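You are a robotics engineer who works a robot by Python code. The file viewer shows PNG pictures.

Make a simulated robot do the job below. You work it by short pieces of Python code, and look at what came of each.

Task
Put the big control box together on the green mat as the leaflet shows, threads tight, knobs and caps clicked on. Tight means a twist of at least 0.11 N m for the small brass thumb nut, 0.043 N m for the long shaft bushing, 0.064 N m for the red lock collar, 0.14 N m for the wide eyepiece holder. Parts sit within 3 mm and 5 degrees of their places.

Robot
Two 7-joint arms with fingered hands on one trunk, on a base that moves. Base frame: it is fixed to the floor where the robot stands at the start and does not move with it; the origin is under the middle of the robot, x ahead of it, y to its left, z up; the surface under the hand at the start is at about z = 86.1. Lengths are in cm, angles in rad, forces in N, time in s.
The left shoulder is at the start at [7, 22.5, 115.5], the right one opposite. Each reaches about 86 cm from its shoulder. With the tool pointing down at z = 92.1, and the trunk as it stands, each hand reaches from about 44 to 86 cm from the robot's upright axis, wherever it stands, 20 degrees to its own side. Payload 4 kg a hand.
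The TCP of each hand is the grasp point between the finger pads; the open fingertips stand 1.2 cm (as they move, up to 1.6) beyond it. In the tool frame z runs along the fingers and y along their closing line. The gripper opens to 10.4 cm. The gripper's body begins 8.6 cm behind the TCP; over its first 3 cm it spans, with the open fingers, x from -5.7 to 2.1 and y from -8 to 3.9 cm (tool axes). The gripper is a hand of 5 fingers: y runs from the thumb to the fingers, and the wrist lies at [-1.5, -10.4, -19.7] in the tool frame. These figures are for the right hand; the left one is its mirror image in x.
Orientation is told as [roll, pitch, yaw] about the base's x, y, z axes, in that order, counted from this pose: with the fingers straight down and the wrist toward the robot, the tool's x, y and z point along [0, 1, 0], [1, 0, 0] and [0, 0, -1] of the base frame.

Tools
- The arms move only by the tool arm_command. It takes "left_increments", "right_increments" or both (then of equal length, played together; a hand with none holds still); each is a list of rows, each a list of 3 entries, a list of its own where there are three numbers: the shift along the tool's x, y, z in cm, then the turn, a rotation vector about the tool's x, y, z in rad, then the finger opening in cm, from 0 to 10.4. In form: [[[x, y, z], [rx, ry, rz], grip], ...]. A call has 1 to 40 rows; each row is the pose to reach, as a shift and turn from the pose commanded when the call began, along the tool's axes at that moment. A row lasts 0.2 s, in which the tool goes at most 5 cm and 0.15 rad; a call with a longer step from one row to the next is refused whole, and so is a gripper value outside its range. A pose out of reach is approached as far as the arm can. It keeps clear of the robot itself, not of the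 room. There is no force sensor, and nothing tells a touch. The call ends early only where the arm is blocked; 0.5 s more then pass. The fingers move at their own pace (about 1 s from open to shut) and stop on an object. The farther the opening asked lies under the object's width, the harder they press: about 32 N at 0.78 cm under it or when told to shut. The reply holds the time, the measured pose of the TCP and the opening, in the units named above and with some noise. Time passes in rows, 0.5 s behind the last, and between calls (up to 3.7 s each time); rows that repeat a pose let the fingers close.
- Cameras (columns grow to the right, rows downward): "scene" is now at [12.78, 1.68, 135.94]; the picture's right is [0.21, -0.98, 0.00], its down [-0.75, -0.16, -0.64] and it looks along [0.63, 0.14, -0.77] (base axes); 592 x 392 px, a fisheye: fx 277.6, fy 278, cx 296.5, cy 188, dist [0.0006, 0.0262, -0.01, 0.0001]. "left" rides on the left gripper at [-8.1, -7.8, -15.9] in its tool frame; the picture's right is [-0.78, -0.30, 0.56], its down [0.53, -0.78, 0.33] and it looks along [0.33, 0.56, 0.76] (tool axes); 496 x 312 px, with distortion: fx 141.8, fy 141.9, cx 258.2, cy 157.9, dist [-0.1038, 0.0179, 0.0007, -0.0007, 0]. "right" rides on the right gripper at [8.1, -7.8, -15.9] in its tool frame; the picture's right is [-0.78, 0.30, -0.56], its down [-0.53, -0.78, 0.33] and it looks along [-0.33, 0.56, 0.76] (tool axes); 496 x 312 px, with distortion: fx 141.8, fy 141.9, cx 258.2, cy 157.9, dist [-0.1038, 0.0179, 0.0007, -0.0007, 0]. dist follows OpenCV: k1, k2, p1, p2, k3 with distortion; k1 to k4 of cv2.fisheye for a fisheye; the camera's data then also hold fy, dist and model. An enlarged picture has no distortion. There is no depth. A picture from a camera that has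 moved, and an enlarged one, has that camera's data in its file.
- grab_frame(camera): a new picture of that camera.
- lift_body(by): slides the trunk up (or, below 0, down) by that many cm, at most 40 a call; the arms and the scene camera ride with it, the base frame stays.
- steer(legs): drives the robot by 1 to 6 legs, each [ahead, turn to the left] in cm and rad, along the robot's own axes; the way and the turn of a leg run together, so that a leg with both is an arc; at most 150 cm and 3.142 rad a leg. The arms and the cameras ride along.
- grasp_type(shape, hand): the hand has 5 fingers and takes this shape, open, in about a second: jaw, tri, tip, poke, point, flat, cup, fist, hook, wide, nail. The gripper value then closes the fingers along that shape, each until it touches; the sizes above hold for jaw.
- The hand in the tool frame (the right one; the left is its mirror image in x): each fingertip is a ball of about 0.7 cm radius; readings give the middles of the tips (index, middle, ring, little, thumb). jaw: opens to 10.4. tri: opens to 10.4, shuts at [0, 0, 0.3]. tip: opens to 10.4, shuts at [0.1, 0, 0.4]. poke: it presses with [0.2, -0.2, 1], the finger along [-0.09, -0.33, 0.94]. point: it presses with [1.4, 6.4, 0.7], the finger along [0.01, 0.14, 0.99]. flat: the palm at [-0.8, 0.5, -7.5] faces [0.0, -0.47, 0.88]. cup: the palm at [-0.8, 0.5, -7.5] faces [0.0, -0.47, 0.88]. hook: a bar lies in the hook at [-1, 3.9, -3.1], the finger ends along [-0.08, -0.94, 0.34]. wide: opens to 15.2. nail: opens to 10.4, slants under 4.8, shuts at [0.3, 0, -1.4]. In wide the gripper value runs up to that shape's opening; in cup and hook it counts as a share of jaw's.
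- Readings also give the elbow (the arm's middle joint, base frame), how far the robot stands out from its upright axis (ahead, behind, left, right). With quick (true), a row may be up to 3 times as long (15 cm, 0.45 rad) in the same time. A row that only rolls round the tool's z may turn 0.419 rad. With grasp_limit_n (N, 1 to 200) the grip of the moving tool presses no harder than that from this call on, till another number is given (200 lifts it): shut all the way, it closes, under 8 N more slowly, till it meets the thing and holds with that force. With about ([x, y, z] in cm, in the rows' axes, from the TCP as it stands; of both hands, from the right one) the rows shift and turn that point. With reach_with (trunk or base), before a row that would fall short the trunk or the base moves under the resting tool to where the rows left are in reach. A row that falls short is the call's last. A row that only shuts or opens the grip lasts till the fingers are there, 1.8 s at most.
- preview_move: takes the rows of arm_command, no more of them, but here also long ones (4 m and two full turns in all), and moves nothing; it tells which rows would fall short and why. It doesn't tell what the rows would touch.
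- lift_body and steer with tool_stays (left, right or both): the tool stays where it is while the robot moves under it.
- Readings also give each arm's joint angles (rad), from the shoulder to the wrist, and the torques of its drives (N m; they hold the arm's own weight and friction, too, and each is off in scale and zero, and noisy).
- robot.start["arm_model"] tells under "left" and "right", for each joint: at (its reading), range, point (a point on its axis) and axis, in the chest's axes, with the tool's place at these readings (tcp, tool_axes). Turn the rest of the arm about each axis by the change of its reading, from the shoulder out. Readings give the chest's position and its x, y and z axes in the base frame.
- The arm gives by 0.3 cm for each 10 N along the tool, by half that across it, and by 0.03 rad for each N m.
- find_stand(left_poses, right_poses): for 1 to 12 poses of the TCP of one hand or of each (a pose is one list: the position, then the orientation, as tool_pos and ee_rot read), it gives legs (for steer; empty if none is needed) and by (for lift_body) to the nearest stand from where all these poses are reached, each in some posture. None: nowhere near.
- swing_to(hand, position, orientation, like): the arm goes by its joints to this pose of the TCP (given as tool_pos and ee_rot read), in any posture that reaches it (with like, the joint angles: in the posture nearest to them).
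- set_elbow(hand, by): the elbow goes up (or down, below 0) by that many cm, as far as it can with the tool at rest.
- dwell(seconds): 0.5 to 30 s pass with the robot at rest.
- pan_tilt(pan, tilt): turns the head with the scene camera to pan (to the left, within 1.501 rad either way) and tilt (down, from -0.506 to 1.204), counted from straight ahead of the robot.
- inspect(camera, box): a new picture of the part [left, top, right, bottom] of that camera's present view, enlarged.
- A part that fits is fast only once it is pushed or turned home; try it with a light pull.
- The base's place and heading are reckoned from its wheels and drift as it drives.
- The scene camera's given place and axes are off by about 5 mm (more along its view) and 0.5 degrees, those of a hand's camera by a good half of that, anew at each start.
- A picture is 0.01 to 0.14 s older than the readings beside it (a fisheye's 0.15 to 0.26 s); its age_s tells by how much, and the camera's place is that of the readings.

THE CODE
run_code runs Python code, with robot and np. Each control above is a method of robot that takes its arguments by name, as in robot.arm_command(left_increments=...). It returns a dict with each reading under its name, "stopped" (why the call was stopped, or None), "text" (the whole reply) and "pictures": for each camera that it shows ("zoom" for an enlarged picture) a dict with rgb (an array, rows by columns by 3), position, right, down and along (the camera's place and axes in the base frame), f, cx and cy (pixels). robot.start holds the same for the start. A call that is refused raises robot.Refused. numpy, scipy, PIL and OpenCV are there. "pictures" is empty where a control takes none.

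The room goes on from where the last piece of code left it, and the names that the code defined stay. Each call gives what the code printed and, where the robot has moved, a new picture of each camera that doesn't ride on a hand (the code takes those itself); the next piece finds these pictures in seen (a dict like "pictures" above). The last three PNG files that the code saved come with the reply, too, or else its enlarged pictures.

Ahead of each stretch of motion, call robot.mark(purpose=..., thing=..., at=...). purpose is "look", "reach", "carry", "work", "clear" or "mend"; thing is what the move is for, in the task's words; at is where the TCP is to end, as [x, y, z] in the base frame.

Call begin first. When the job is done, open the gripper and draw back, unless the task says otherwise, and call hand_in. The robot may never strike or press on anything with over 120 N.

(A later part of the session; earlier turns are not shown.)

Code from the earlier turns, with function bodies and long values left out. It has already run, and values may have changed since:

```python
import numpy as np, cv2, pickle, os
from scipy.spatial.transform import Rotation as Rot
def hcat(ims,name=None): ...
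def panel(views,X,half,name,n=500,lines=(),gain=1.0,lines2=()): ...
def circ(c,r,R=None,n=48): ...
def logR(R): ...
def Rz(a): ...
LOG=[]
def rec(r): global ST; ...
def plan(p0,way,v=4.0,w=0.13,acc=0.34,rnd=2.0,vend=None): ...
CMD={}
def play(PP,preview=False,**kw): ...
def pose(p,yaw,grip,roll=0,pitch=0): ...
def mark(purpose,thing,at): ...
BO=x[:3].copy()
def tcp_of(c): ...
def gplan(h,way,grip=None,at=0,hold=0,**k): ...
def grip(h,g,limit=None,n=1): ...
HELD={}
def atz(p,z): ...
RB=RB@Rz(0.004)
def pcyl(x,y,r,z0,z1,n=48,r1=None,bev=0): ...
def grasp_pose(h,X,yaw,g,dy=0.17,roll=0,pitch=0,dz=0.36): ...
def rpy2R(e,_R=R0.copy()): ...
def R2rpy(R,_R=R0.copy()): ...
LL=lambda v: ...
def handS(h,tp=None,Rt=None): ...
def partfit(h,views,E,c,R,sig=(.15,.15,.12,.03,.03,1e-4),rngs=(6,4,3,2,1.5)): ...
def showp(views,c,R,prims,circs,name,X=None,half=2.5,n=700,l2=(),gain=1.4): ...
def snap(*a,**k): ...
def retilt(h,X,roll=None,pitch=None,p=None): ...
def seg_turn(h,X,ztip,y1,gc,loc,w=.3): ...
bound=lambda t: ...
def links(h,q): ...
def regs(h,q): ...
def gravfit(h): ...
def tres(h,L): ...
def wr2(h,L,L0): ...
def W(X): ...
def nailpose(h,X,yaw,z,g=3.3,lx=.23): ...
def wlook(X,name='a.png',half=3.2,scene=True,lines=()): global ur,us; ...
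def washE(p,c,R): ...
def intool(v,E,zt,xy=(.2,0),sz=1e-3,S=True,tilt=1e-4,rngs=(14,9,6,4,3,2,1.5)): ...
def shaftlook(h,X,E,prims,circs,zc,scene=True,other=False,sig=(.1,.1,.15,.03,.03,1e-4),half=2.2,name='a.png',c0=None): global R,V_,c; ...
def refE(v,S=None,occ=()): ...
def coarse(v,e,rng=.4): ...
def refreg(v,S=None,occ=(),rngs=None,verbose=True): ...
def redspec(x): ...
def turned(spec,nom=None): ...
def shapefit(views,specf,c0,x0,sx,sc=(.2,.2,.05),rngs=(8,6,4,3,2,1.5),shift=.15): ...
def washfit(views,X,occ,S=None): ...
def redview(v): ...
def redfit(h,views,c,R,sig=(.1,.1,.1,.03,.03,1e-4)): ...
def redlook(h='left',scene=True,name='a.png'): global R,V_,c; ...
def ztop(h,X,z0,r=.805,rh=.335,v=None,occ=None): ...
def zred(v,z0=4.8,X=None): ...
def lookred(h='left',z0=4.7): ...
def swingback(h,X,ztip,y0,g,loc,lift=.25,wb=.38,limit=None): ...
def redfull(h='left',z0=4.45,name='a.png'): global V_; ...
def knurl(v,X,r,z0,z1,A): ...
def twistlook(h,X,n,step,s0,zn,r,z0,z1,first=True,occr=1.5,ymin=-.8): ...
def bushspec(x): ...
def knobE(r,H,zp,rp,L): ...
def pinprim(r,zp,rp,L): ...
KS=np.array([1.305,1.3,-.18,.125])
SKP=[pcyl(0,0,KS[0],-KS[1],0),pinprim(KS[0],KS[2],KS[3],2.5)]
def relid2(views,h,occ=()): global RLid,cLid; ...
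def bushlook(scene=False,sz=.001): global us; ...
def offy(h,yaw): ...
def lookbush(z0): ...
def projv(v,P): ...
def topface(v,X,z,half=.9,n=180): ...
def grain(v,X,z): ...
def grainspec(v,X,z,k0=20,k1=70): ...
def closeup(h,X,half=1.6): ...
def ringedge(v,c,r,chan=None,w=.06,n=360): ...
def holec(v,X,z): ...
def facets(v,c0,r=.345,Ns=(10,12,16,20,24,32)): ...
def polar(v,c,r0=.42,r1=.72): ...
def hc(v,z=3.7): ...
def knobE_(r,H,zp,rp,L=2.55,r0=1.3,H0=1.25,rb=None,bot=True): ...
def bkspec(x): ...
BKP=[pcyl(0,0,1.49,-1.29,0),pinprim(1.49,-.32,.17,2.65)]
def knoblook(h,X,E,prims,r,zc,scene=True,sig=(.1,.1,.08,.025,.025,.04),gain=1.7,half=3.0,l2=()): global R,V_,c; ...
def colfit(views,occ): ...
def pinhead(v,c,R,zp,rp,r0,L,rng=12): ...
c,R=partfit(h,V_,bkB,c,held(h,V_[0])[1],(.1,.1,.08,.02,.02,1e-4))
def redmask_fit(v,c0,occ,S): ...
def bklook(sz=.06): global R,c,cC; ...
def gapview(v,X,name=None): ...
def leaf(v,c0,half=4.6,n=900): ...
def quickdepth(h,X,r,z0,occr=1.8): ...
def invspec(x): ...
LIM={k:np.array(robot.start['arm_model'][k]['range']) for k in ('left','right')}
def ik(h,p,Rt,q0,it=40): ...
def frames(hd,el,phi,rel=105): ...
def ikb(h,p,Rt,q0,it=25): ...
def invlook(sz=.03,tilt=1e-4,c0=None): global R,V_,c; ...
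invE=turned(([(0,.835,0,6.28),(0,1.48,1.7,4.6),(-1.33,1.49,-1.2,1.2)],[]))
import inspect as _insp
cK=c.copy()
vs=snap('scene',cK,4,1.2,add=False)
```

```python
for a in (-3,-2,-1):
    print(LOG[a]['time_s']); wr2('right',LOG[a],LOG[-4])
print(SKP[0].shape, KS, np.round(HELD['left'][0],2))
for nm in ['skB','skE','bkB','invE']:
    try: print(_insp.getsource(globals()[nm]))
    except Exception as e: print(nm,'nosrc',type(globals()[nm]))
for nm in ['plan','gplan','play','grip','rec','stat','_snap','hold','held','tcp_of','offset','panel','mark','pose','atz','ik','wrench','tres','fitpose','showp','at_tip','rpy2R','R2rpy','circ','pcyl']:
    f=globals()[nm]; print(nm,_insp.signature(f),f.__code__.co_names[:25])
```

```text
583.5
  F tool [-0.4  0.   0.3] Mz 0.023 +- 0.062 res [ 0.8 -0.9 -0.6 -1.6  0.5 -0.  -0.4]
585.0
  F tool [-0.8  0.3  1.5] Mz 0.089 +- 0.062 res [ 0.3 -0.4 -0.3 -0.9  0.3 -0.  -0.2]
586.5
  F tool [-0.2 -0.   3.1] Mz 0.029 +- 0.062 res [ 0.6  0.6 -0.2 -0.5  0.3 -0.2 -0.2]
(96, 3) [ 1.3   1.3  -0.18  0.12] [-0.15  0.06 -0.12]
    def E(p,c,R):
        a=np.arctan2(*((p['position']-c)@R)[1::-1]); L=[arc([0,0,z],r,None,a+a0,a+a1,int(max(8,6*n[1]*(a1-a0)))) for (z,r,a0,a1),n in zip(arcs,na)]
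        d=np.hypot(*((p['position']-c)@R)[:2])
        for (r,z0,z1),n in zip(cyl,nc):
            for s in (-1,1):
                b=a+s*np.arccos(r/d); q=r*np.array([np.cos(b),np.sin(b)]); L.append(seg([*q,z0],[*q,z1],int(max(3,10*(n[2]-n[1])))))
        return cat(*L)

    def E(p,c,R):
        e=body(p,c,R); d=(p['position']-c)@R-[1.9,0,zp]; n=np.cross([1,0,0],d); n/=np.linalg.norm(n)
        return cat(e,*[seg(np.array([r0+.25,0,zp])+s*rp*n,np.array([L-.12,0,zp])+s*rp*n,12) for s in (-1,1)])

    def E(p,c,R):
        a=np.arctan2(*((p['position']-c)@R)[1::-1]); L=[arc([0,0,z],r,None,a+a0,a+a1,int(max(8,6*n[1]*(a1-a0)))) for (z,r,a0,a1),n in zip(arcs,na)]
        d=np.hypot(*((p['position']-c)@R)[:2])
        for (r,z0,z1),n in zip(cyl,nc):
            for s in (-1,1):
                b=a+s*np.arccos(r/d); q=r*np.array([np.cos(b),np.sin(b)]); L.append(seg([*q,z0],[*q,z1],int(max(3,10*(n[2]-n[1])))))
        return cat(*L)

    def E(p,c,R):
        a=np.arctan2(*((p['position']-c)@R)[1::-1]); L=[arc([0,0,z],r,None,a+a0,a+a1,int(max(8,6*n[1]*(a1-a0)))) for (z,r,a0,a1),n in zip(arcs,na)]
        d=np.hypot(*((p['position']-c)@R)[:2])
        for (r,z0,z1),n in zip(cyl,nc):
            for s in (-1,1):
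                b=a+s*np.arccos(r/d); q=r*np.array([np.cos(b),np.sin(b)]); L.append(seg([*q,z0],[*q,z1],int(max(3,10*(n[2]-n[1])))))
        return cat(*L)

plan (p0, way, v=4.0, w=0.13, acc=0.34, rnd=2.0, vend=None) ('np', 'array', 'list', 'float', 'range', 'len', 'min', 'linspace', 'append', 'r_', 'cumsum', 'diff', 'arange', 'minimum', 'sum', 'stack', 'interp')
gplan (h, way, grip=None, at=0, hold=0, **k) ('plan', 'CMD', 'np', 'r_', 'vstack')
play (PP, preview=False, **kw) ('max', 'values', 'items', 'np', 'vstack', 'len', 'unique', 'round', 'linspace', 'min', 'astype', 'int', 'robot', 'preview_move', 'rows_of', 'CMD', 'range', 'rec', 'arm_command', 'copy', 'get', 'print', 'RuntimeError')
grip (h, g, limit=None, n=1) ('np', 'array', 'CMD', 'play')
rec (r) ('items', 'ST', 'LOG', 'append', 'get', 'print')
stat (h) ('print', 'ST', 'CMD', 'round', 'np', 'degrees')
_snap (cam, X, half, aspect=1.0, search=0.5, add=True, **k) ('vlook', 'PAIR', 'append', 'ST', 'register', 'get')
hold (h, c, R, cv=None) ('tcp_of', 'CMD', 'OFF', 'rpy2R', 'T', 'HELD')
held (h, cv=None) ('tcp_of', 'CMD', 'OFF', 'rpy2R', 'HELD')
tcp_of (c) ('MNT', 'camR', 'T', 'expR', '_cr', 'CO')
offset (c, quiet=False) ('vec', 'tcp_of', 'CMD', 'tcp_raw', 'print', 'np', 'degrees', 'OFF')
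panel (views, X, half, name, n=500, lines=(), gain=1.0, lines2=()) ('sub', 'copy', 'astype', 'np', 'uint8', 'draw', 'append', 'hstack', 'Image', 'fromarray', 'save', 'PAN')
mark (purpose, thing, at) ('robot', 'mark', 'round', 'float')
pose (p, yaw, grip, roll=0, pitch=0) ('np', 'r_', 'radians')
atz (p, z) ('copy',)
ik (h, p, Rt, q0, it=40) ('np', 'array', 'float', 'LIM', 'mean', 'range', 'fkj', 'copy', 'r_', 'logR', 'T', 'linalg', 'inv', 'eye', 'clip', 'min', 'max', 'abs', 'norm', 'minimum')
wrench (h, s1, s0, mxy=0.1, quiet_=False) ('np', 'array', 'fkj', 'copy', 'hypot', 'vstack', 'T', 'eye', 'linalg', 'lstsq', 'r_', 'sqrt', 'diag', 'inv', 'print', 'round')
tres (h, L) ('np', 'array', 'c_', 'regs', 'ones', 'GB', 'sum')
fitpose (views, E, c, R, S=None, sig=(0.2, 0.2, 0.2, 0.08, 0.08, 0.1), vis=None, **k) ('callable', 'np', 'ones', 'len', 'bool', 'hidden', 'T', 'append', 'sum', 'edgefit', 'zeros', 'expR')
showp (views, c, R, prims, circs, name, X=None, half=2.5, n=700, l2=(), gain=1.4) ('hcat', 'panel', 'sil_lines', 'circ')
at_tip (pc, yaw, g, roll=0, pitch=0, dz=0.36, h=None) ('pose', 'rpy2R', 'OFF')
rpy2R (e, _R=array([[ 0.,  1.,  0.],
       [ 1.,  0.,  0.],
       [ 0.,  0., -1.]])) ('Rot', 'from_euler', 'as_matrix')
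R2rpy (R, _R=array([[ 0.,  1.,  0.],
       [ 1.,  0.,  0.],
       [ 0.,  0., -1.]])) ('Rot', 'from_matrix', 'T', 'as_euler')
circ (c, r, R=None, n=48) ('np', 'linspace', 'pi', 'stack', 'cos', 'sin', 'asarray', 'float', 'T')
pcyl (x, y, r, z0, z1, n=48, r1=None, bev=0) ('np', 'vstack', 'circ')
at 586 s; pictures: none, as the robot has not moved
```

```python
def flipR(hd): return Rz(np.radians(hd))@np.diag([1.,-1,-1])
def pinhead2(v,c,R,zp,rp,r0,L,rng=25,step=.25):
    g=cv2.GaussianBlur(v['rgb'].astype(np.float32),(0,0),.7); out=[]; A=np.arange(-rng,rng+.01,step)
    for a in A:
        Ra=R@Rz(np.radians(a)); d=(v['position']-c)@Ra-[1.9,0,zp]; n=np.cross([1,0,0],d); n/=np.linalg.norm(n); s=np.linspace(r0+.35,L-.1,20); sc=0
        for sg in (-1,1):
            I=[]
            for e in (-.025,.025):
                uv=projv(v,(np.c_[s,0*s,0*s+zp]+sg*(rp+e)*n)@Ra.T+c).astype(np.float32); I.append(cv2.remap(g,uv[None,:,0],uv[None,:,1],cv2.INTER_LINEAR)[0])
            sc+=np.sqrt(np.linalg.norm(I[0]-I[1],axis=1)).mean()
        out.append(sc)
    a=A[np.argmax(out)]; return R@Rz(np.radians(a)),max(out),np.median(out)
ct=cK-[0,0,1.3]
Rk,s1,s2=pinhead2(V_[0],ct,flipR(-3),-.32,.17,1.49,2.65)
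print('pin heading',np.degrees(np.arctan2(Rk[1,0],Rk[0,0])).round(1),s1,s2)
showp(V_,ct,Rk,BKP,[(0,1.49),(-1.3,1.49)],'a.png',cK,3.2,n=800,gain=1.8)
print(LIM)
CP=np.array(ST['chest position']); CA=np.array(ST['chest axes']).T; print(CA)
q0={k:np.array(ST[k+'_joint angles']) for k in ('left','right')}
for k in q0:
    q,e,m,P=ikb(k,CMD[k][:3],rpy2R(CMD[k][3:6]),q0[k]); print(k,q.round(2),e,m,P.round(1))
```

```text
pin heading 1.0 14.894217 5.598486
{'left': array([[-1.15,  2.97],
       [-0.4 ,  2.57],
       [-2.57,  2.57],
       [ 0.03,  2.51],
       [-2.86,  2.86],
       [-2.01,  2.01],
       [-3.  ,  3.  ]]), 'right': array([[-1.15,  2.97],
       [-0.4 ,  2.57],
       [-2.57,  2.57],
       [ 0.03,  2.51],
       [-2.86,  2.86],
       [-2.01,  2.01],
       [-3.  ,  3.  ]])}
[[ 0.97 -0.26 -0.  ]
 [ 0.26  0.97  0.  ]
 [ 0.   -0.    1.  ]]
left [ 1.46  0.88 -1.4   1.68  0.99 -1.27  0.97] 1.0658141036401503e-14 0.7367998425196853 [[  5.6  17.2 115.3]
 [  3.8  24.  115.3]
 [  7.8  33.  114.6]
 [ 19.   53.2 113. ]
 [ 28.6  50.  113.8]
 [ 46.8  39.5 115.7]
 [ 49.8  40.7 111.3]]
right [ 1.98  0.22 -2.07  1.91 -1.5   1.69 -0.31] 7.105427357601002e-15 0.31748025243824696 [[ 13.7 -12.7 115.3]
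 [ 15.5 -19.4 115.3]
 [ 24.7 -19.2 119.1]
 [ 46.2 -16.8 127.3]
 [ 46.2  -7.6 123.1]
 [ 42.4  10.6 113.1]
 [ 44.2   7.8 108.7]]
at 586 s; pictures: a.png
```

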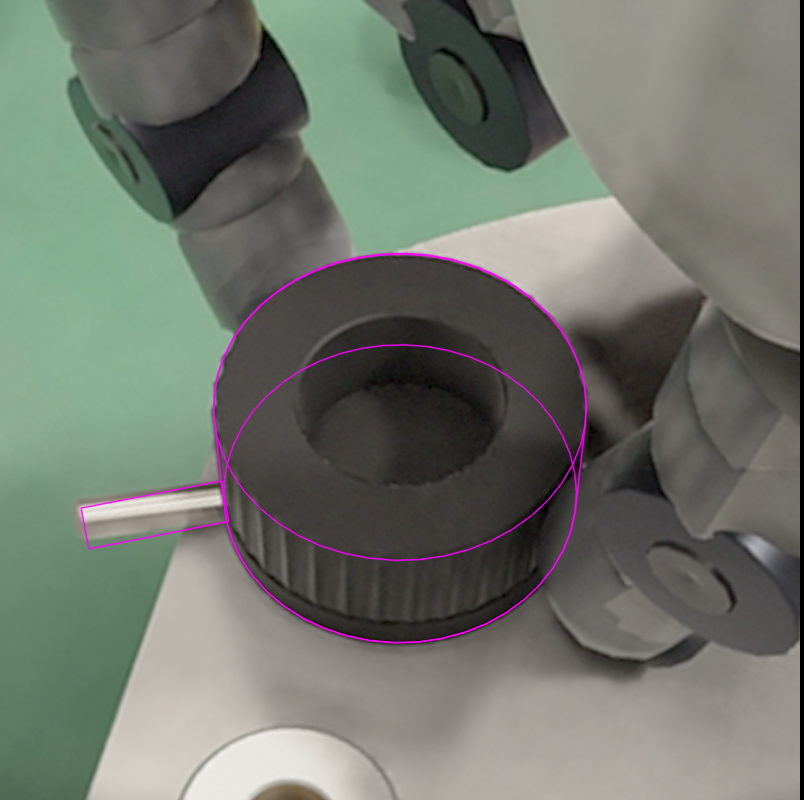

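```python
from scipy.spatial.transform import Slerp
def PR(p): return (np.array(p[:3],float),rpy2R(p[3:6]))
def spath(way,g,v=4.0,w=.13,rnd=2.0,acc=.34):
    """way: [(p,R),...] -> smooth rows [x,y,z,r,p,y,g] (slerp)"""
    d=[max(np.linalg.norm(b[0]-a[0])/v,np.linalg.norm(logR(b[1]@a[1].T))/w,1e-3) for a,b in zip(way[:-1],way[1:])]; s=np.r_[0,np.cumsum(d)]; L=s[-1]
    sl=Slerp(s,Rot.from_matrix([a[1] for a in way])); P=np.array([a[0] for a in way])
    n=int(np.ceil(L+1/acc-1)); n=max(n,1); k=np.arange(1,n+1); sp=np.minimum(1,np.minimum(k,k[::-1])*acc); t=np.cumsum(sp)/sp.sum()*L
    out=[]
    for u in t:
        r=min(rnd/2,u,L-u); uu=np.clip(u+np.linspace(-r,r,9),0,L); p=np.array([np.interp(uu,s,P[:,i]).mean() for i in range(3)])
        out.append(np.r_[p,R2rpy(sl(uu).mean().as_matrix()),g])
    return np.array(out)
def follow(h,rows,q):
    mm=9; ee=0
    for p in rows:
        q,e,m,P=ikb(h,p[:3],rpy2R(p[3:6]),q,12); mm=min(mm,m); ee=max(ee,e)
    return q,ee,mm,m,P
pg=pose([49.9,2.5,93.45],-42,0); wayR0=[PR(pg),PR(atz(pg,98))]
res=[]
for X in ([55,20,105],[52,18,106]):
  for hd in (85,95,105,115):
    for el in (-10,10,25):
      for phi in range(40,181,20):
        Rg,Rr=frames(hd,el,phi,-100); Xp=np.array(X,float)
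        r1=spath(wayR0+[(Xp,Rg)],0,w=.25,v=8); r2=spath([PR(CMD['left']),(Xp-5*Rr[:,2],Rr)],4.2,w=.25,v=8)
        a=follow('right',r1,q0['right']); b=follow('left',r2,q0['left'])
        ang=(np.degrees(np.linalg.norm(logR(Rg@rpy2R(pg[3:6]).T))),np.degrees(np.linalg.norm(logR(Rr@rpy2R(CMD['left'][3:6]).T))),np.degrees(np.linalg.norm(logR(Rr@rpy2R([0,0,np.radians(-85)]).T))))
        if a[1]<.01 and b[1]<.01: res.append((min(a[3],b[3]),X,hd,el,phi,round(a[3],2),round(b[3],2),np.round(ang),a[4][-1].round(0),b[4][-1].round(0),a[4][3].round(0),b[4][3].round(0)))
res.sort(key=lambda r:-r[0])
for r in res[:25]: print(*r[1:])
```

```text
[55, 20, 105] 85 25 120 0.84 0.87 [133.  65. 114.] [ 56.   3. 105.] [ 49.  39. 115.] [ 44. -30. 101.] [ 19.  51. 105.]
[55, 20, 105] 85 10 120 0.82 0.87 [122.  80. 121.] [ 56.   4. 109.] [ 50.  40. 110.] [ 46. -30. 106.] [19. 49. 99.]
[55, 20, 105] 95 -10 120 0.84 0.81 [104. 100. 137.] [ 58.   6. 114.] [ 46.  39. 102.] [ 48. -25. 113.] [14. 43. 91.]
[52, 18, 106] 85 10 140 0.8 0.81 [133.  81. 135.] [ 55.   2. 109.] [ 47.  38. 113.] [ 45. -32. 106.] [ 18.  52. 104.]
[55, 20, 105] 85 10 140 0.96 0.78 [133.  81. 135.] [ 58.   4. 108.] [ 50.  40. 112.] [ 46. -29. 106.] [ 20.  50. 103.]
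[55, 20, 105] 85 25 140 0.96 0.77 [141.  66. 130.] [ 58.   3. 104.] [ 50.  37. 117.] [ 44. -28. 101.] [ 21.  52. 109.]
[55, 20, 105] 85 -10 120 0.89 0.77 [110. 100. 131.] [ 56.   6. 114.] [ 50.  41. 102.] [ 48. -27. 113.] [18. 41. 91.]
[55, 20, 105] 95 10 140 0.87 0.77 [127.  83. 142.] [ 61.   4. 108.] [ 47.  39. 112.] [ 47. -26. 107.] [ 16.  53. 104.]
[52, 18, 106] 85 -10 140 0.84 0.77 [123. 101. 143.] [ 55.   4. 114.] [ 47.  39. 106.] [ 47. -29. 112.] [17. 46. 94.]
[52, 18, 106] 85 25 140 0.83 0.76 [141.  66. 130.] [ 55.   1. 105.] [ 47.  35. 118.] [ 43. -31. 101.] [ 19.  53. 110.]
[55, 20, 105] 95 10 100 0.83 0.76 [110.  81. 114.] [ 56.   4. 110.] [ 46.  40. 107.] [ 46. -30. 107.] [14. 48. 96.]
[52, 18, 106] 95 -10 160 0.76 0.77 [130. 107. 161.] [ 59.   4. 112.] [ 45.  38. 108.] [ 48. -27. 111.] [15. 50. 98.]
[55, 20, 105] 95 -10 140 0.75 0.84 [116. 102. 148.] [ 61.   6. 113.] [ 47.  40. 105.] [ 48. -24. 113.] [15. 47. 94.]
[55, 20, 105] 115 -10 60 0.84 0.75 [ 80. 105. 116.] [ 57.   5. 113.] [43. 35. 96.] [ 47. -28. 112.] [11. 50. 96.]
[55, 20, 105] 115 10 40 0.77 0.75 [103.  95.  92.] [ 56.   3. 106.] [ 44.  38. 102.] [ 44. -31. 103.] [ 13.  54. 106.]
[55, 20, 105] 95 25 140 0.87 0.74 [137.  69. 138.] [ 61.   4. 104.] [ 47.  36. 117.] [ 46. -26. 103.] [ 19.  53. 110.]
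[52, 18, 106] 85 -10 120 0.74 0.85 [110. 100. 131.] [ 53.   4. 115.] [ 47.  39. 103.] [ 47. -30. 113.] [16. 42. 91.]
[55, 20, 105] 115 -10 40 0.74 0.92 [ 84. 111. 109.] [ 55.   4. 111.] [45. 36. 95.] [ 46. -30. 110.] [13. 48. 95.]
[55, 20, 105] 95 10 120 0.97 0.73 [118.  80. 128.] [ 59.   4. 109.] [ 46.  39. 110.] [ 46. -28. 107.] [ 15.  52. 101.]
[55, 20, 105] 95 -10 100 0.89 0.73 [ 93. 101. 126.] [ 56.   6. 115.] [ 46.  39. 100.] [ 48. -27. 114.] [14. 38. 87.]
[55, 20, 105] 95 10 160 0.72 0.78 [138.  89. 157.] [ 63.   5. 106.] [ 48.  39. 114.] [ 47. -24. 106.] [ 19.  52. 107.]
[52, 18, 106] 95 10 160 0.8 0.72 [138.  89. 157.] [ 60.   3. 107.] [ 45.  37. 115.] [ 46. -28. 106.] [ 17.  53. 108.]
[55, 20, 105] 105 25 60 0.75 0.71 [115.  79.  86.] [ 54.   3. 103.] [ 45.  39. 108.] [ 43. -31. 100.] [14. 47. 94.]
[55, 20, 105] 95 25 80 0.71 0.78 [118.  74.  93.] [ 54.   3. 105.] [ 47.  39. 110.] [ 43. -31. 102.] [16. 49. 97.]
[55, 20, 105] 95 25 100 0.85 0.71 [123.  67. 107.] [ 56.   3. 105.] [ 46.  38. 112.] [ 44. -30. 102.] [ 15.  53. 104.]
at 586 s; pictures: none, as the robot has not moved
```

```python
h='right'
Xk=np.array([cK[0],cK[1],93.10])
pg=grasp_pose(h,Xk,-42,3.9,dy=.08); pg[3:5]=0; pg[5]=np.radians(-42); print(pg.round(2))
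mark('mend','black knob',pg[:3])
p1=CMD[h].copy(); p1[6]=3.9
rows=np.vstack([p1,plan(p1,[atz(p1,93.5),atz(pg,93.5),pg],v=.5,w=.08,rnd=1.0),pg]); print(len(rows))
play({h:rows},grasp_limit_n=7)
cI=cK.copy(); invlook(c0=cK,sz=.02); print(ST['right_fingertips'][0],ST['right_fingertips'][4],ST['right_finger_gap']); wr2(h,LOG[-1],LOG[-5])
```

```text
[49.88  2.47 93.42  0.    0.   -0.73  3.9 ]
8
right seen-cmd [ 0.12 -0.24  0.  ] [ 0.26 -0.09 -0.36]  raw-cmd [ 0.3  -0.16 -0.06] [ 0.16 -0.15 -0.12]
  fit: [('6/73', 0.59)]
[50.02  2.32 93.35] in tool [ 0.08 -0.04  0.08] [-0. -0.]
[0.05, 2.72, 0.37] [0.05, -2.64, 0.29] 3.8
  F tool [-0.4 -0.   0.1] Mz 0.020 +- 0.063 res [ 0.3 -0.6 -0.2 -1.1  0.4 -0.  -0.2]
at 589 s; pictures: scene, a.png
```

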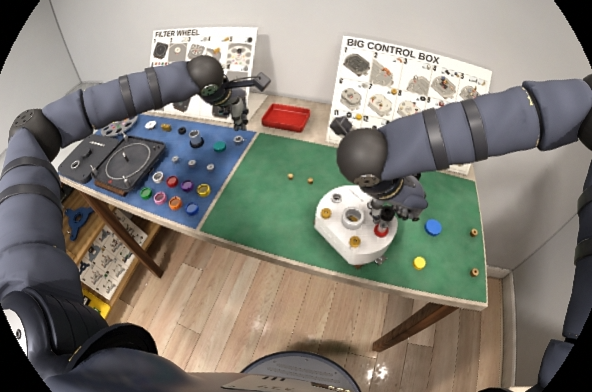

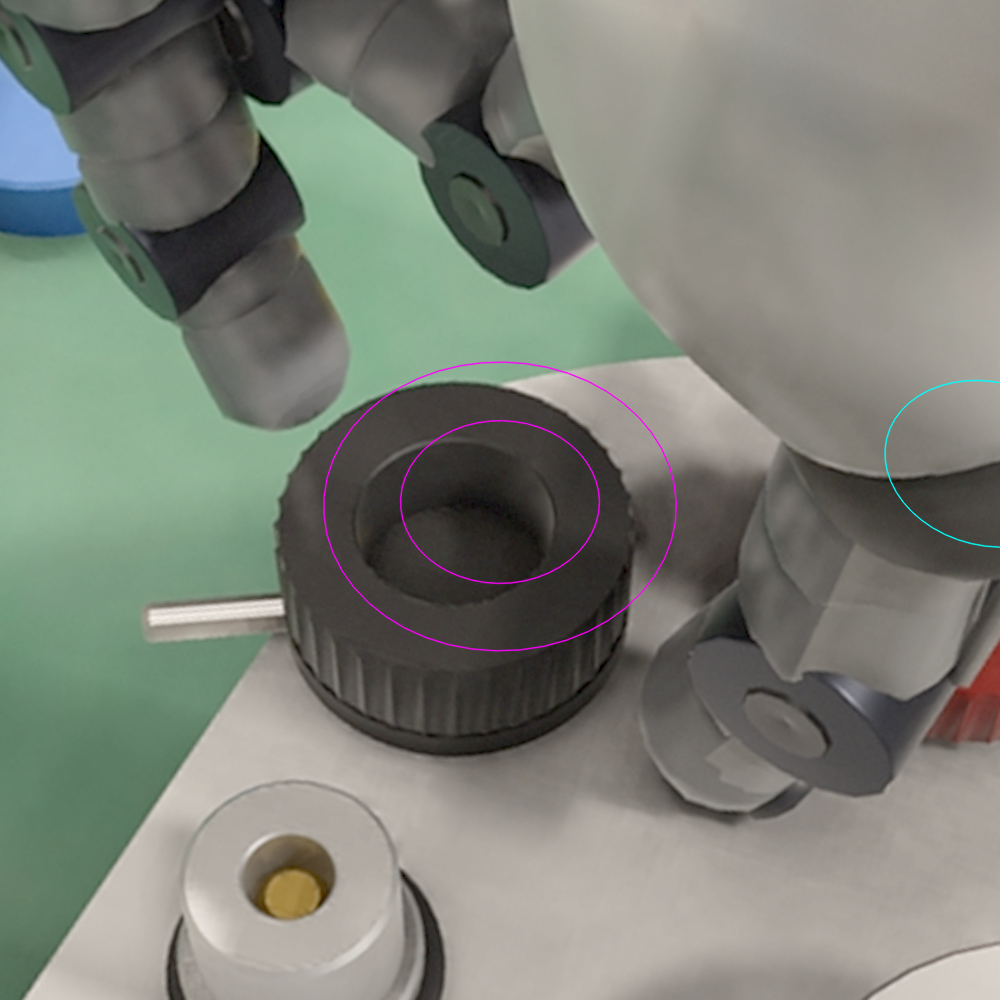

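```python
v=V_[0]; tp,Rt=tcp_of(v)
c0=tp+Rt@[.52,0.0,.08]
c,R=partfit(h,[v],invE,c0,np.eye(3),(.3,.3,.03,1e-4,1e-4,1e-4),rngs=(14,9,6,4,3,2,1.5)); cK=c.copy(); cI=c.copy()
print(c.round(2),(Rt.T@(c-tp)).round(2))
ct=cK-[0,0,1.3]; Rk,s1,s2=pinhead2(v,ct,flipR(8),-.32,.17,1.49,2.65); print('pin',np.degrees(np.arctan2(Rk[1,0],Rk[0,0])).round(1),s1,s2)
t=np.array(ST['right_fingertips']); L2=[circ(tp+Rt@t[i],.7,np.c_[v['right'],v['down'],v['along']]) for i in (0,4)]
showp([v],ct,Rk,BKP,[(0,1.49),(-1.3,1.49),(-1.3,.835)],'a.png',cK,4,n=900,gain=1.8,l2=L2)
print('box coords',(RB.T@(cK-BO)).round(2))
vs=snap('scene',cK,5,1.2,add=False); panel([vs],cK,5.0,'b.png',900,gain=1.5,lines=[circ(cK,1.49)])
```

```text
fit: [('65/76', 0.21)]
[50.39  2.55 93.35] [0.5  0.08 0.08]
pin 11.5 15.427043 5.4427176
box coords [3.69 4.93 3.23]
at 589 s; pictures: a.png, b.png
```

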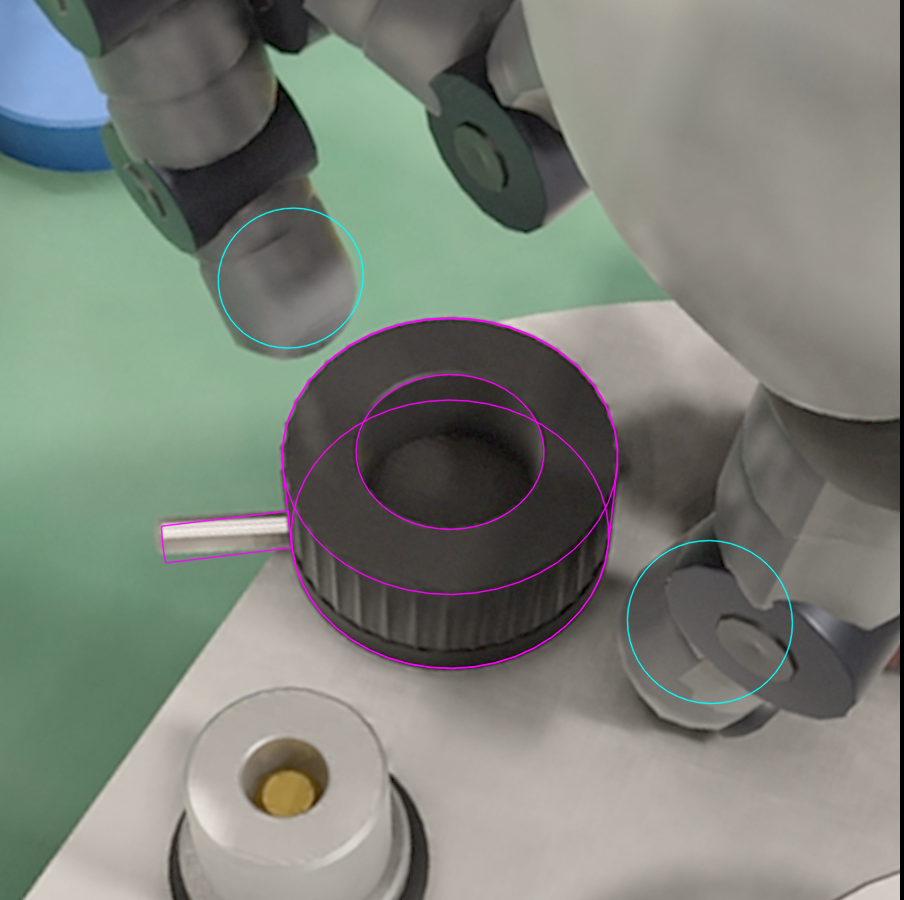

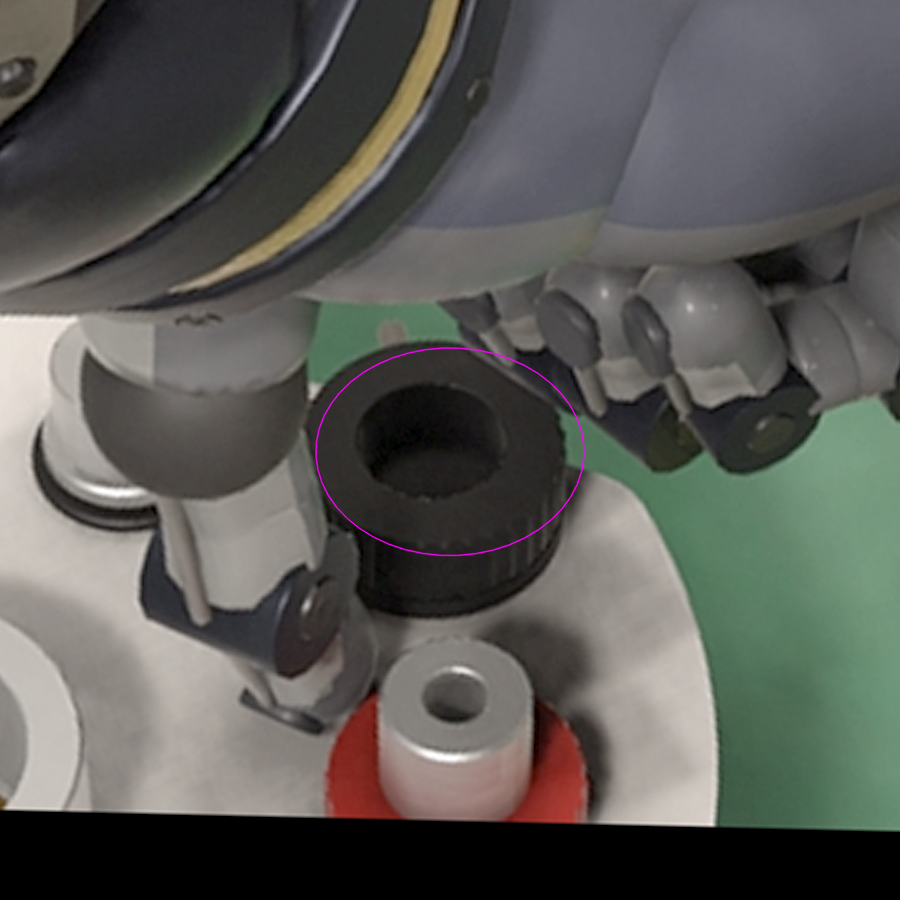

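```python
h='right'
Xk=np.array([cK[0],cK[1],93.04]); yk=-37
pg=grasp_pose(h,Xk,yk,3.8,dy=-.17); pg[3:5]=0; pg[5]=np.radians(yk); print(pg.round(2))
mark('mend','black knob',pg[:3])
pu=atz(pg,96.6); pu[6]=3.9
play({h:gplan(h,[atz(CMD[h],94.8),pu],v=1.5)})
rec(robot.grasp_type(shape='tri',hand='right')); CMD[h][6]=10.4
p1=CMD[h].copy(); p1[6]=3.8
play({h:np.vstack([p1,plan(p1,[atz(pg,94.7)],v=1.2),atz(pg,94.7)])})
invlook(c0=cK,sz=.02); print(ST['right_fingertips'],ST['right_finger_gap'])
L0=LOG[-1]
```

```text
[50.11  2.85 93.4   0.    0.   -0.65  3.8 ]
right seen-cmd [ 0.07 -0.22 -0.09] [ 0.27 -0.1  -0.28]  raw-cmd [ 0.18 -0.05 -0.07] [ 0.08 -0.25 -0.09]
  fit: [('60/69', 0.25)]
[50.4   2.55 93.35] in tool [0.06 0.22 1.26] [ 0. -0.]
[[0.89, 2.63, 0.36], [-0.88, 2.53, 0.43], [-2.46, -0.76, -5.48], [-3.61, -0.74, -6.27], [-0.04, -2.6, 0.29]] 3.67
at 593 s; pictures: scene, a.png
```

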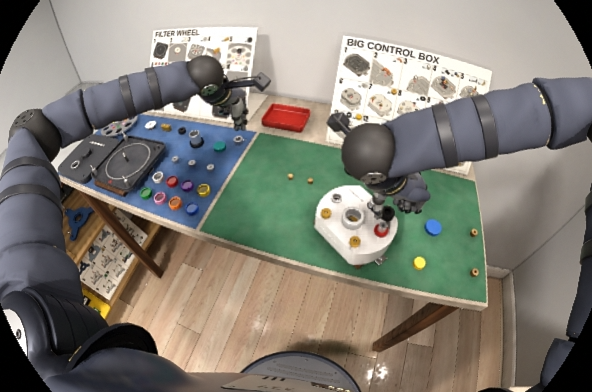

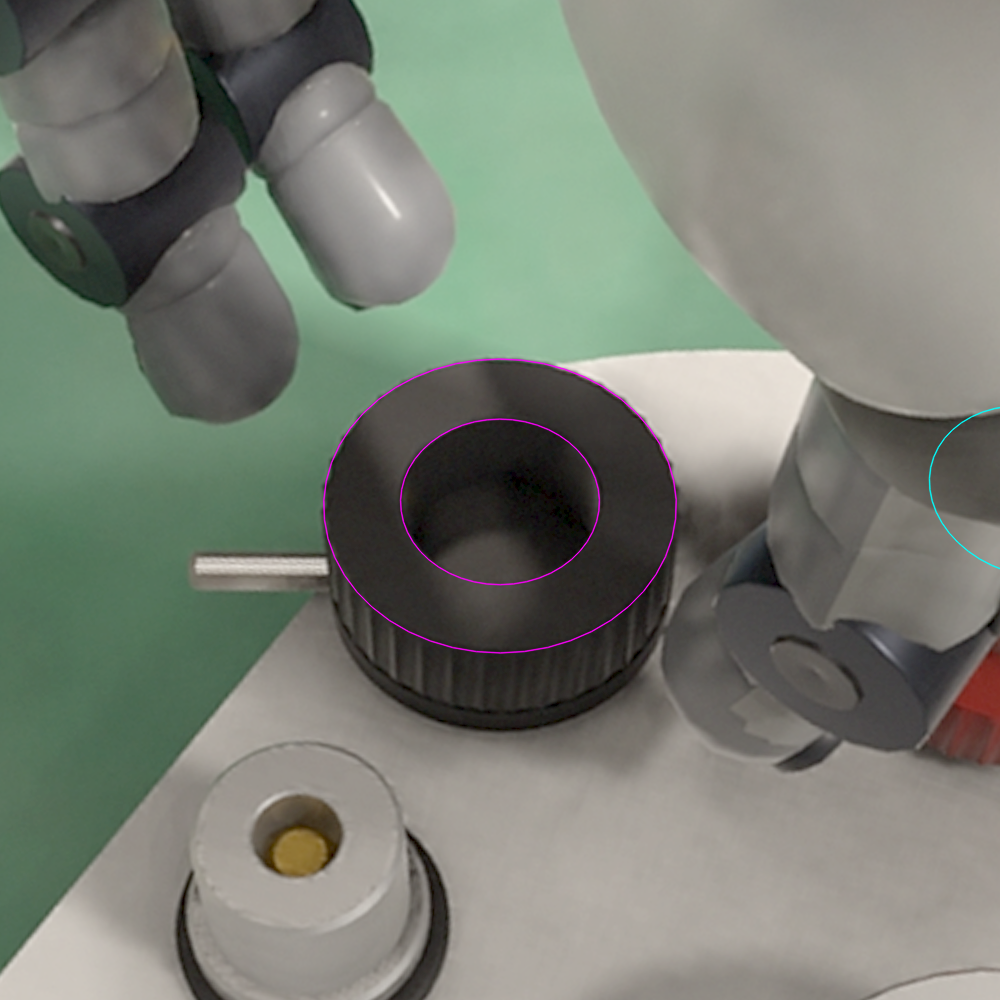

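```python
p=CMD[h].copy(); p[2]=93.40
play({h:gplan(h,[p],v=.6,hold=1)})
invlook(c0=cK,sz=.02); wr2(h,LOG[-1],L0); print(ST['right_tool_pos'])
```

```text
right seen-cmd [ 0.11 -0.22  0.02] [ 0.31 -0.14 -0.38]  raw-cmd [0.24 0.01 0.05] [ 0.16 -0.2  -0.1 ]
  fit: [('62/70', 0.25)]
[50.38  2.56 93.38] in tool [0.05 0.18 0.05] [-0. -0.]
  F tool [-0.1  0.6  2.1] Mz 0.060 +- 0.063 res [ 0.1 -0.2 -0.1  0.2 -0.1  0.   0.1]
[50.13, 2.9, 93.54]
at 595 s; pictures: scene, a.png
```

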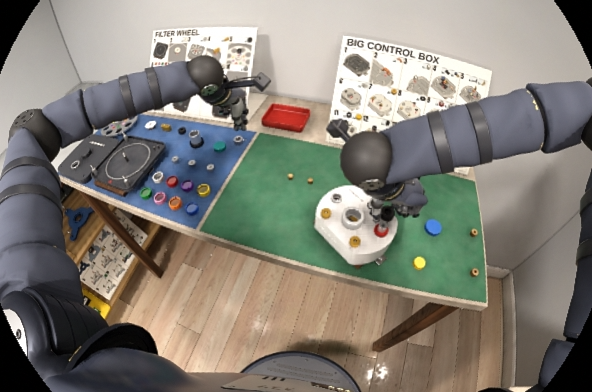

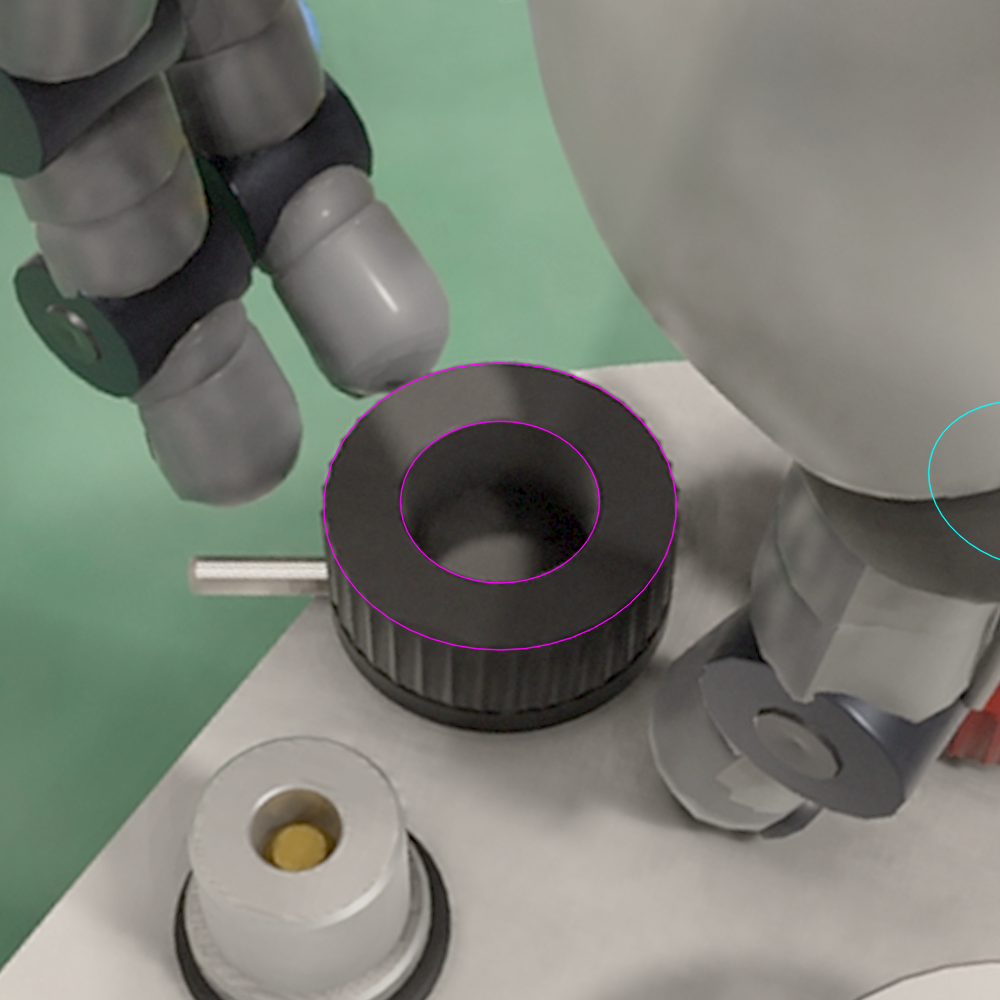

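```python
v=V_[0]; tp,Rt=tcp_of(v); S=handS(h,tp,Rt); occ=[pcyl(cK[0],cK[1],2.0,92,93.6)]
vs=refreg(snap('scene',BO+[0,0,2],12,1.2,add=False),S,occ,verbose=False)
t=np.array(ST['right_fingertips']); th=tp+Rt@t[4]
c2,_=partfit(h,[v,vs],invE,cK,np.eye(3),(.1,.1,.2,1e-4,1e-4,1e-4)); print(c2.round(2),'thumb',th.round(2))
panel([v,vs],th,2.5,'a.png',700,gain=1.4,lines=[circ(c2,1.49),circ(np.r_[th[:2],92.12],.3)],lines2=[circ(th,.7,np.c_[vs['right'],vs['down'],vs['along']])])
```

```text
fit: [('36/70', 0.67), ('29/36', 0.28)]
[50.37  2.69 93.55] thumb [48.13  4.18 93.13]
at 595 s; pictures: a.png
```

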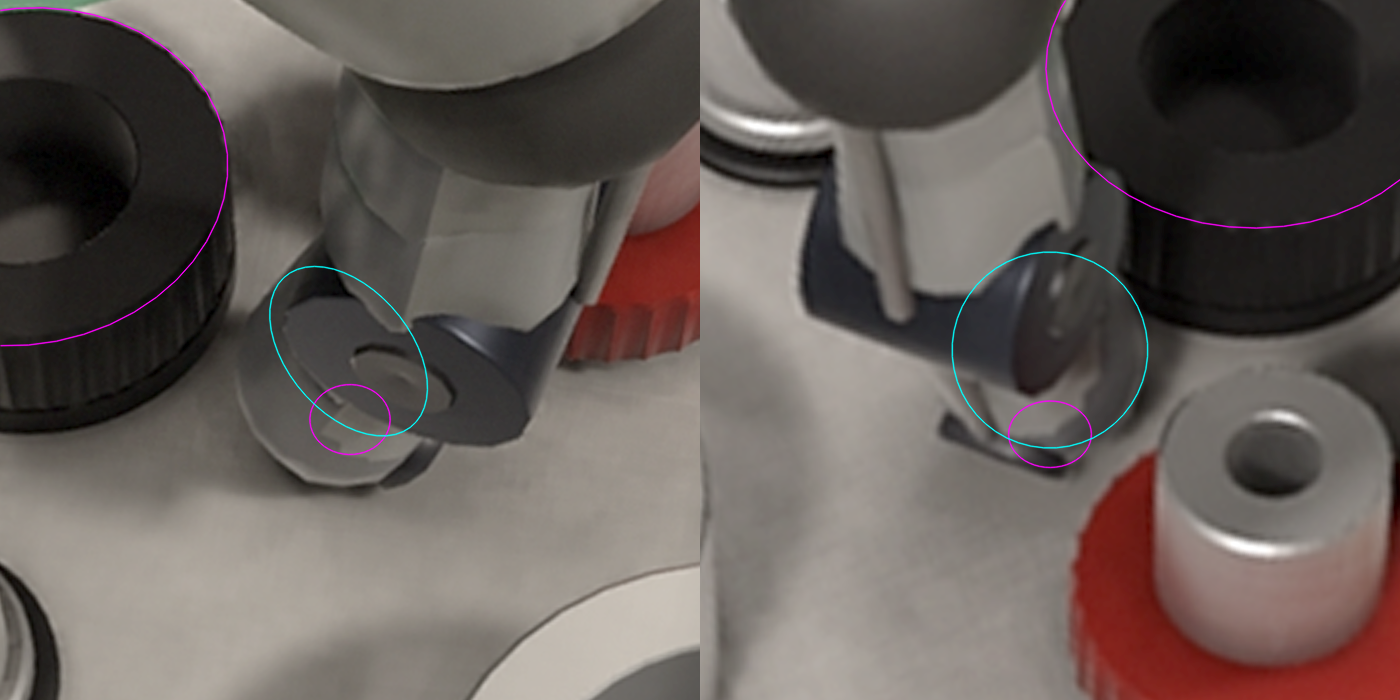

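```python
mark('mend','black knob',CMD[h][:3])
grip(h,0,7,2)
invlook(c0=cK,sz=.02); print(ST['right_fingertips'],ST['right_finger_gap']); wr2(h,LOG[-1],L0)
```

```text
right seen-cmd [ 0.16 -0.23  0.05] [ 0.32 -0.18 -0.39]  raw-cmd [ 0.28 -0.01  0.08] [ 0.18 -0.26 -0.13]
  fit: [('33/48', 0.17)]
[50.23  2.43 93.38] in tool [-0.18  0.1   0.07] [-0. -0.]
[[0.91, 1.24, 0.42], [-0.89, 1.7, 0.43], [-2.4, -0.7, -5.77], [-3.57, -0.81, -6.22], [0.07, -1.7, 0.31]] 1.54
  F tool [-1.  -0.8  2.9] Mz 0.030 +- 0.064 res [ 0.6 -1.8 -0.4 -1.2  0.4  0.1 -0.2]
at 596 s; pictures: scene, a.png
```

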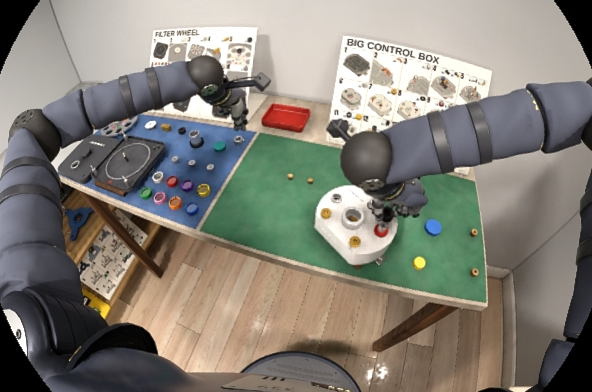

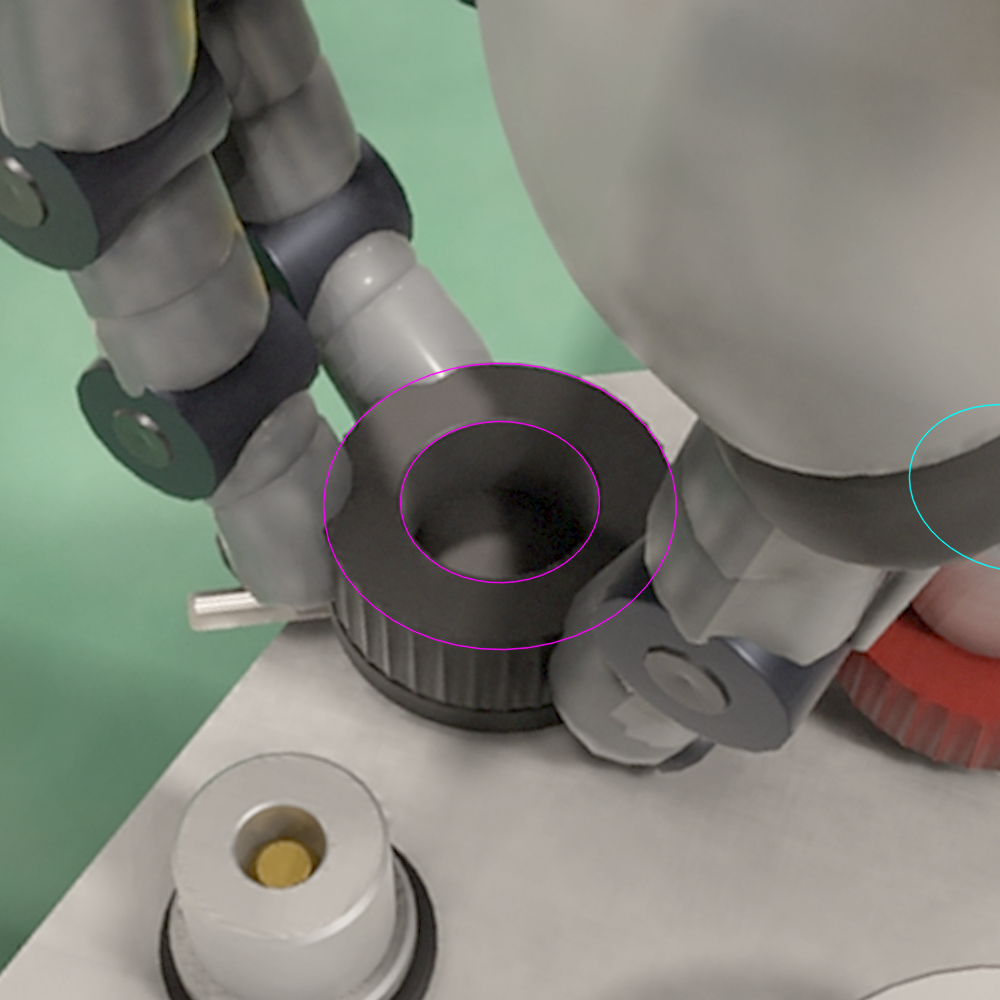

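```python
v=V_[0]; tp,Rt=tcp_of(v); S=handS(h,tp,Rt); cK2=c.copy()
vs=refreg(snap('scene',BO+[0,0,2],12,1.2,add=False),S,occ,verbose=False)
t=np.array(ST['right_fingertips']); 
hcat([panel([w_],cK2,3.0,'t.png',750,gain=1.7,lines=[circ(cK2,1.49),circ(cK2-[0,0,1.3],1.49)],lines2=[circ(tp+Rt@t[i],.7,np.c_[w_['right'],w_['down'],w_['along']]) for i in (0,1,4)]) for w_ in (v,vs)],'a.png')
r=robot.grab_frame(camera='right'); print({k:r[k] for k in r if 'right_fing' in k})
```

```text
{}
at 596 s; pictures: t.png, a.png
```

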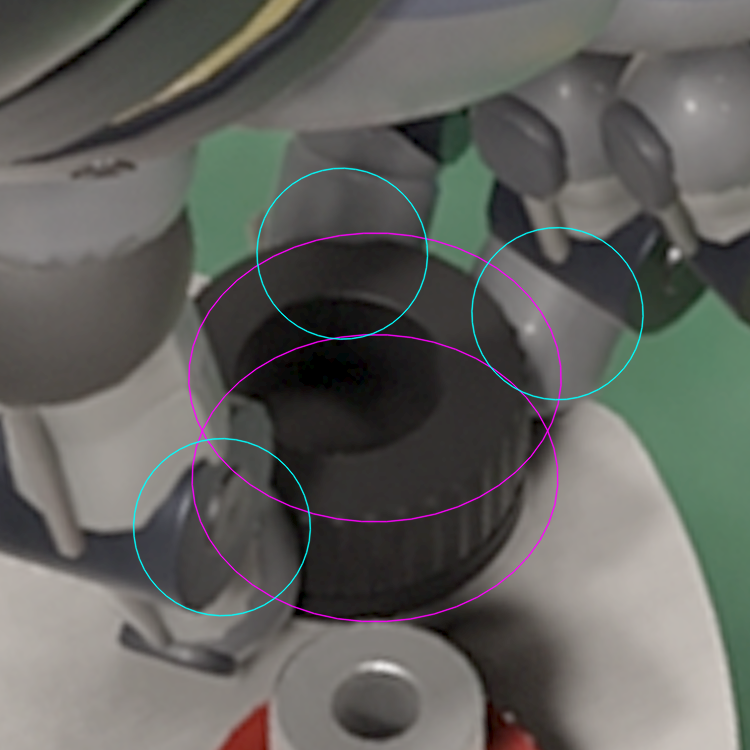

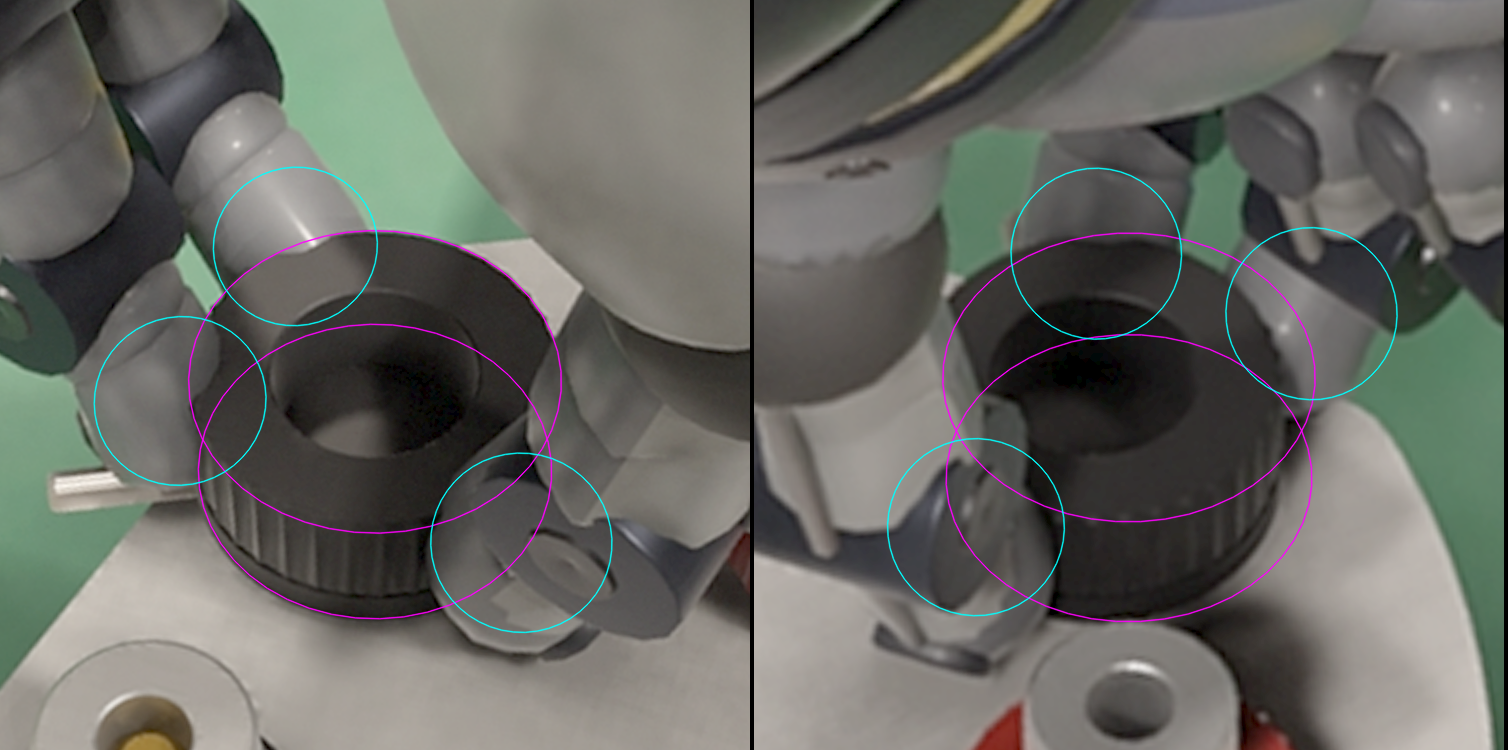

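```python
p=CMD[h].copy(); p[2]+=.6
mark('mend','black knob',p[:3])
play({h:np.vstack([CMD[h],plan(CMD[h],[p],v=.3),p])},grasp_limit_n=4.5)
def toolview(h):
    """hand view in the raw camera frame and TCP from it"""
    v=snap(h,CMD[h][:3],4,1.2,add=False); return v
def invtool(h,E,c0,R0_=np.eye(3),sig=(.15,.15,.25,.05,.05,1e-4),rngs=(9,6,4,3,2,1.5)):
    v=toolview(h); tp,Rt=tcp_of(v); c_,R_=partfit(h,[v],E,tp+Rt@c0,Rt@np.diag([1.,-1,-1])@R0_,sig,rngs=rngs)
    print('  in tool',(Rt.T@(c_-tp)).round(2),'lean',np.degrees(Rt.T@R_[:,2])[:2].round(1)); return v,c_,R_
v,c,R=invtool(h,invE,np.array([-.18,.1,.05]))
panel([v],c,3.5,'a.png',900,gain=1.8,lines=[circ(c,.835,R),circ(c,1.48,R),circ(c-1.3*R[:,2],1.48,R)])
print(ST['right_fingertips'],ST['right_finger_gap'])
```

```text
fit: [('10/19', 0.37)]
  in tool [-0.32  0.33 -0.07] lean [-17.2  26.3]
[[0.85, 0.31, 0.37], [-0.87, 0.8, 0.41], [-2.49, -0.69, -5.79], [-3.53, -0.81, -6.53], [0.06, -0.51, 0.16]] 0.0
at 598 s; pictures: scene, a.png
```

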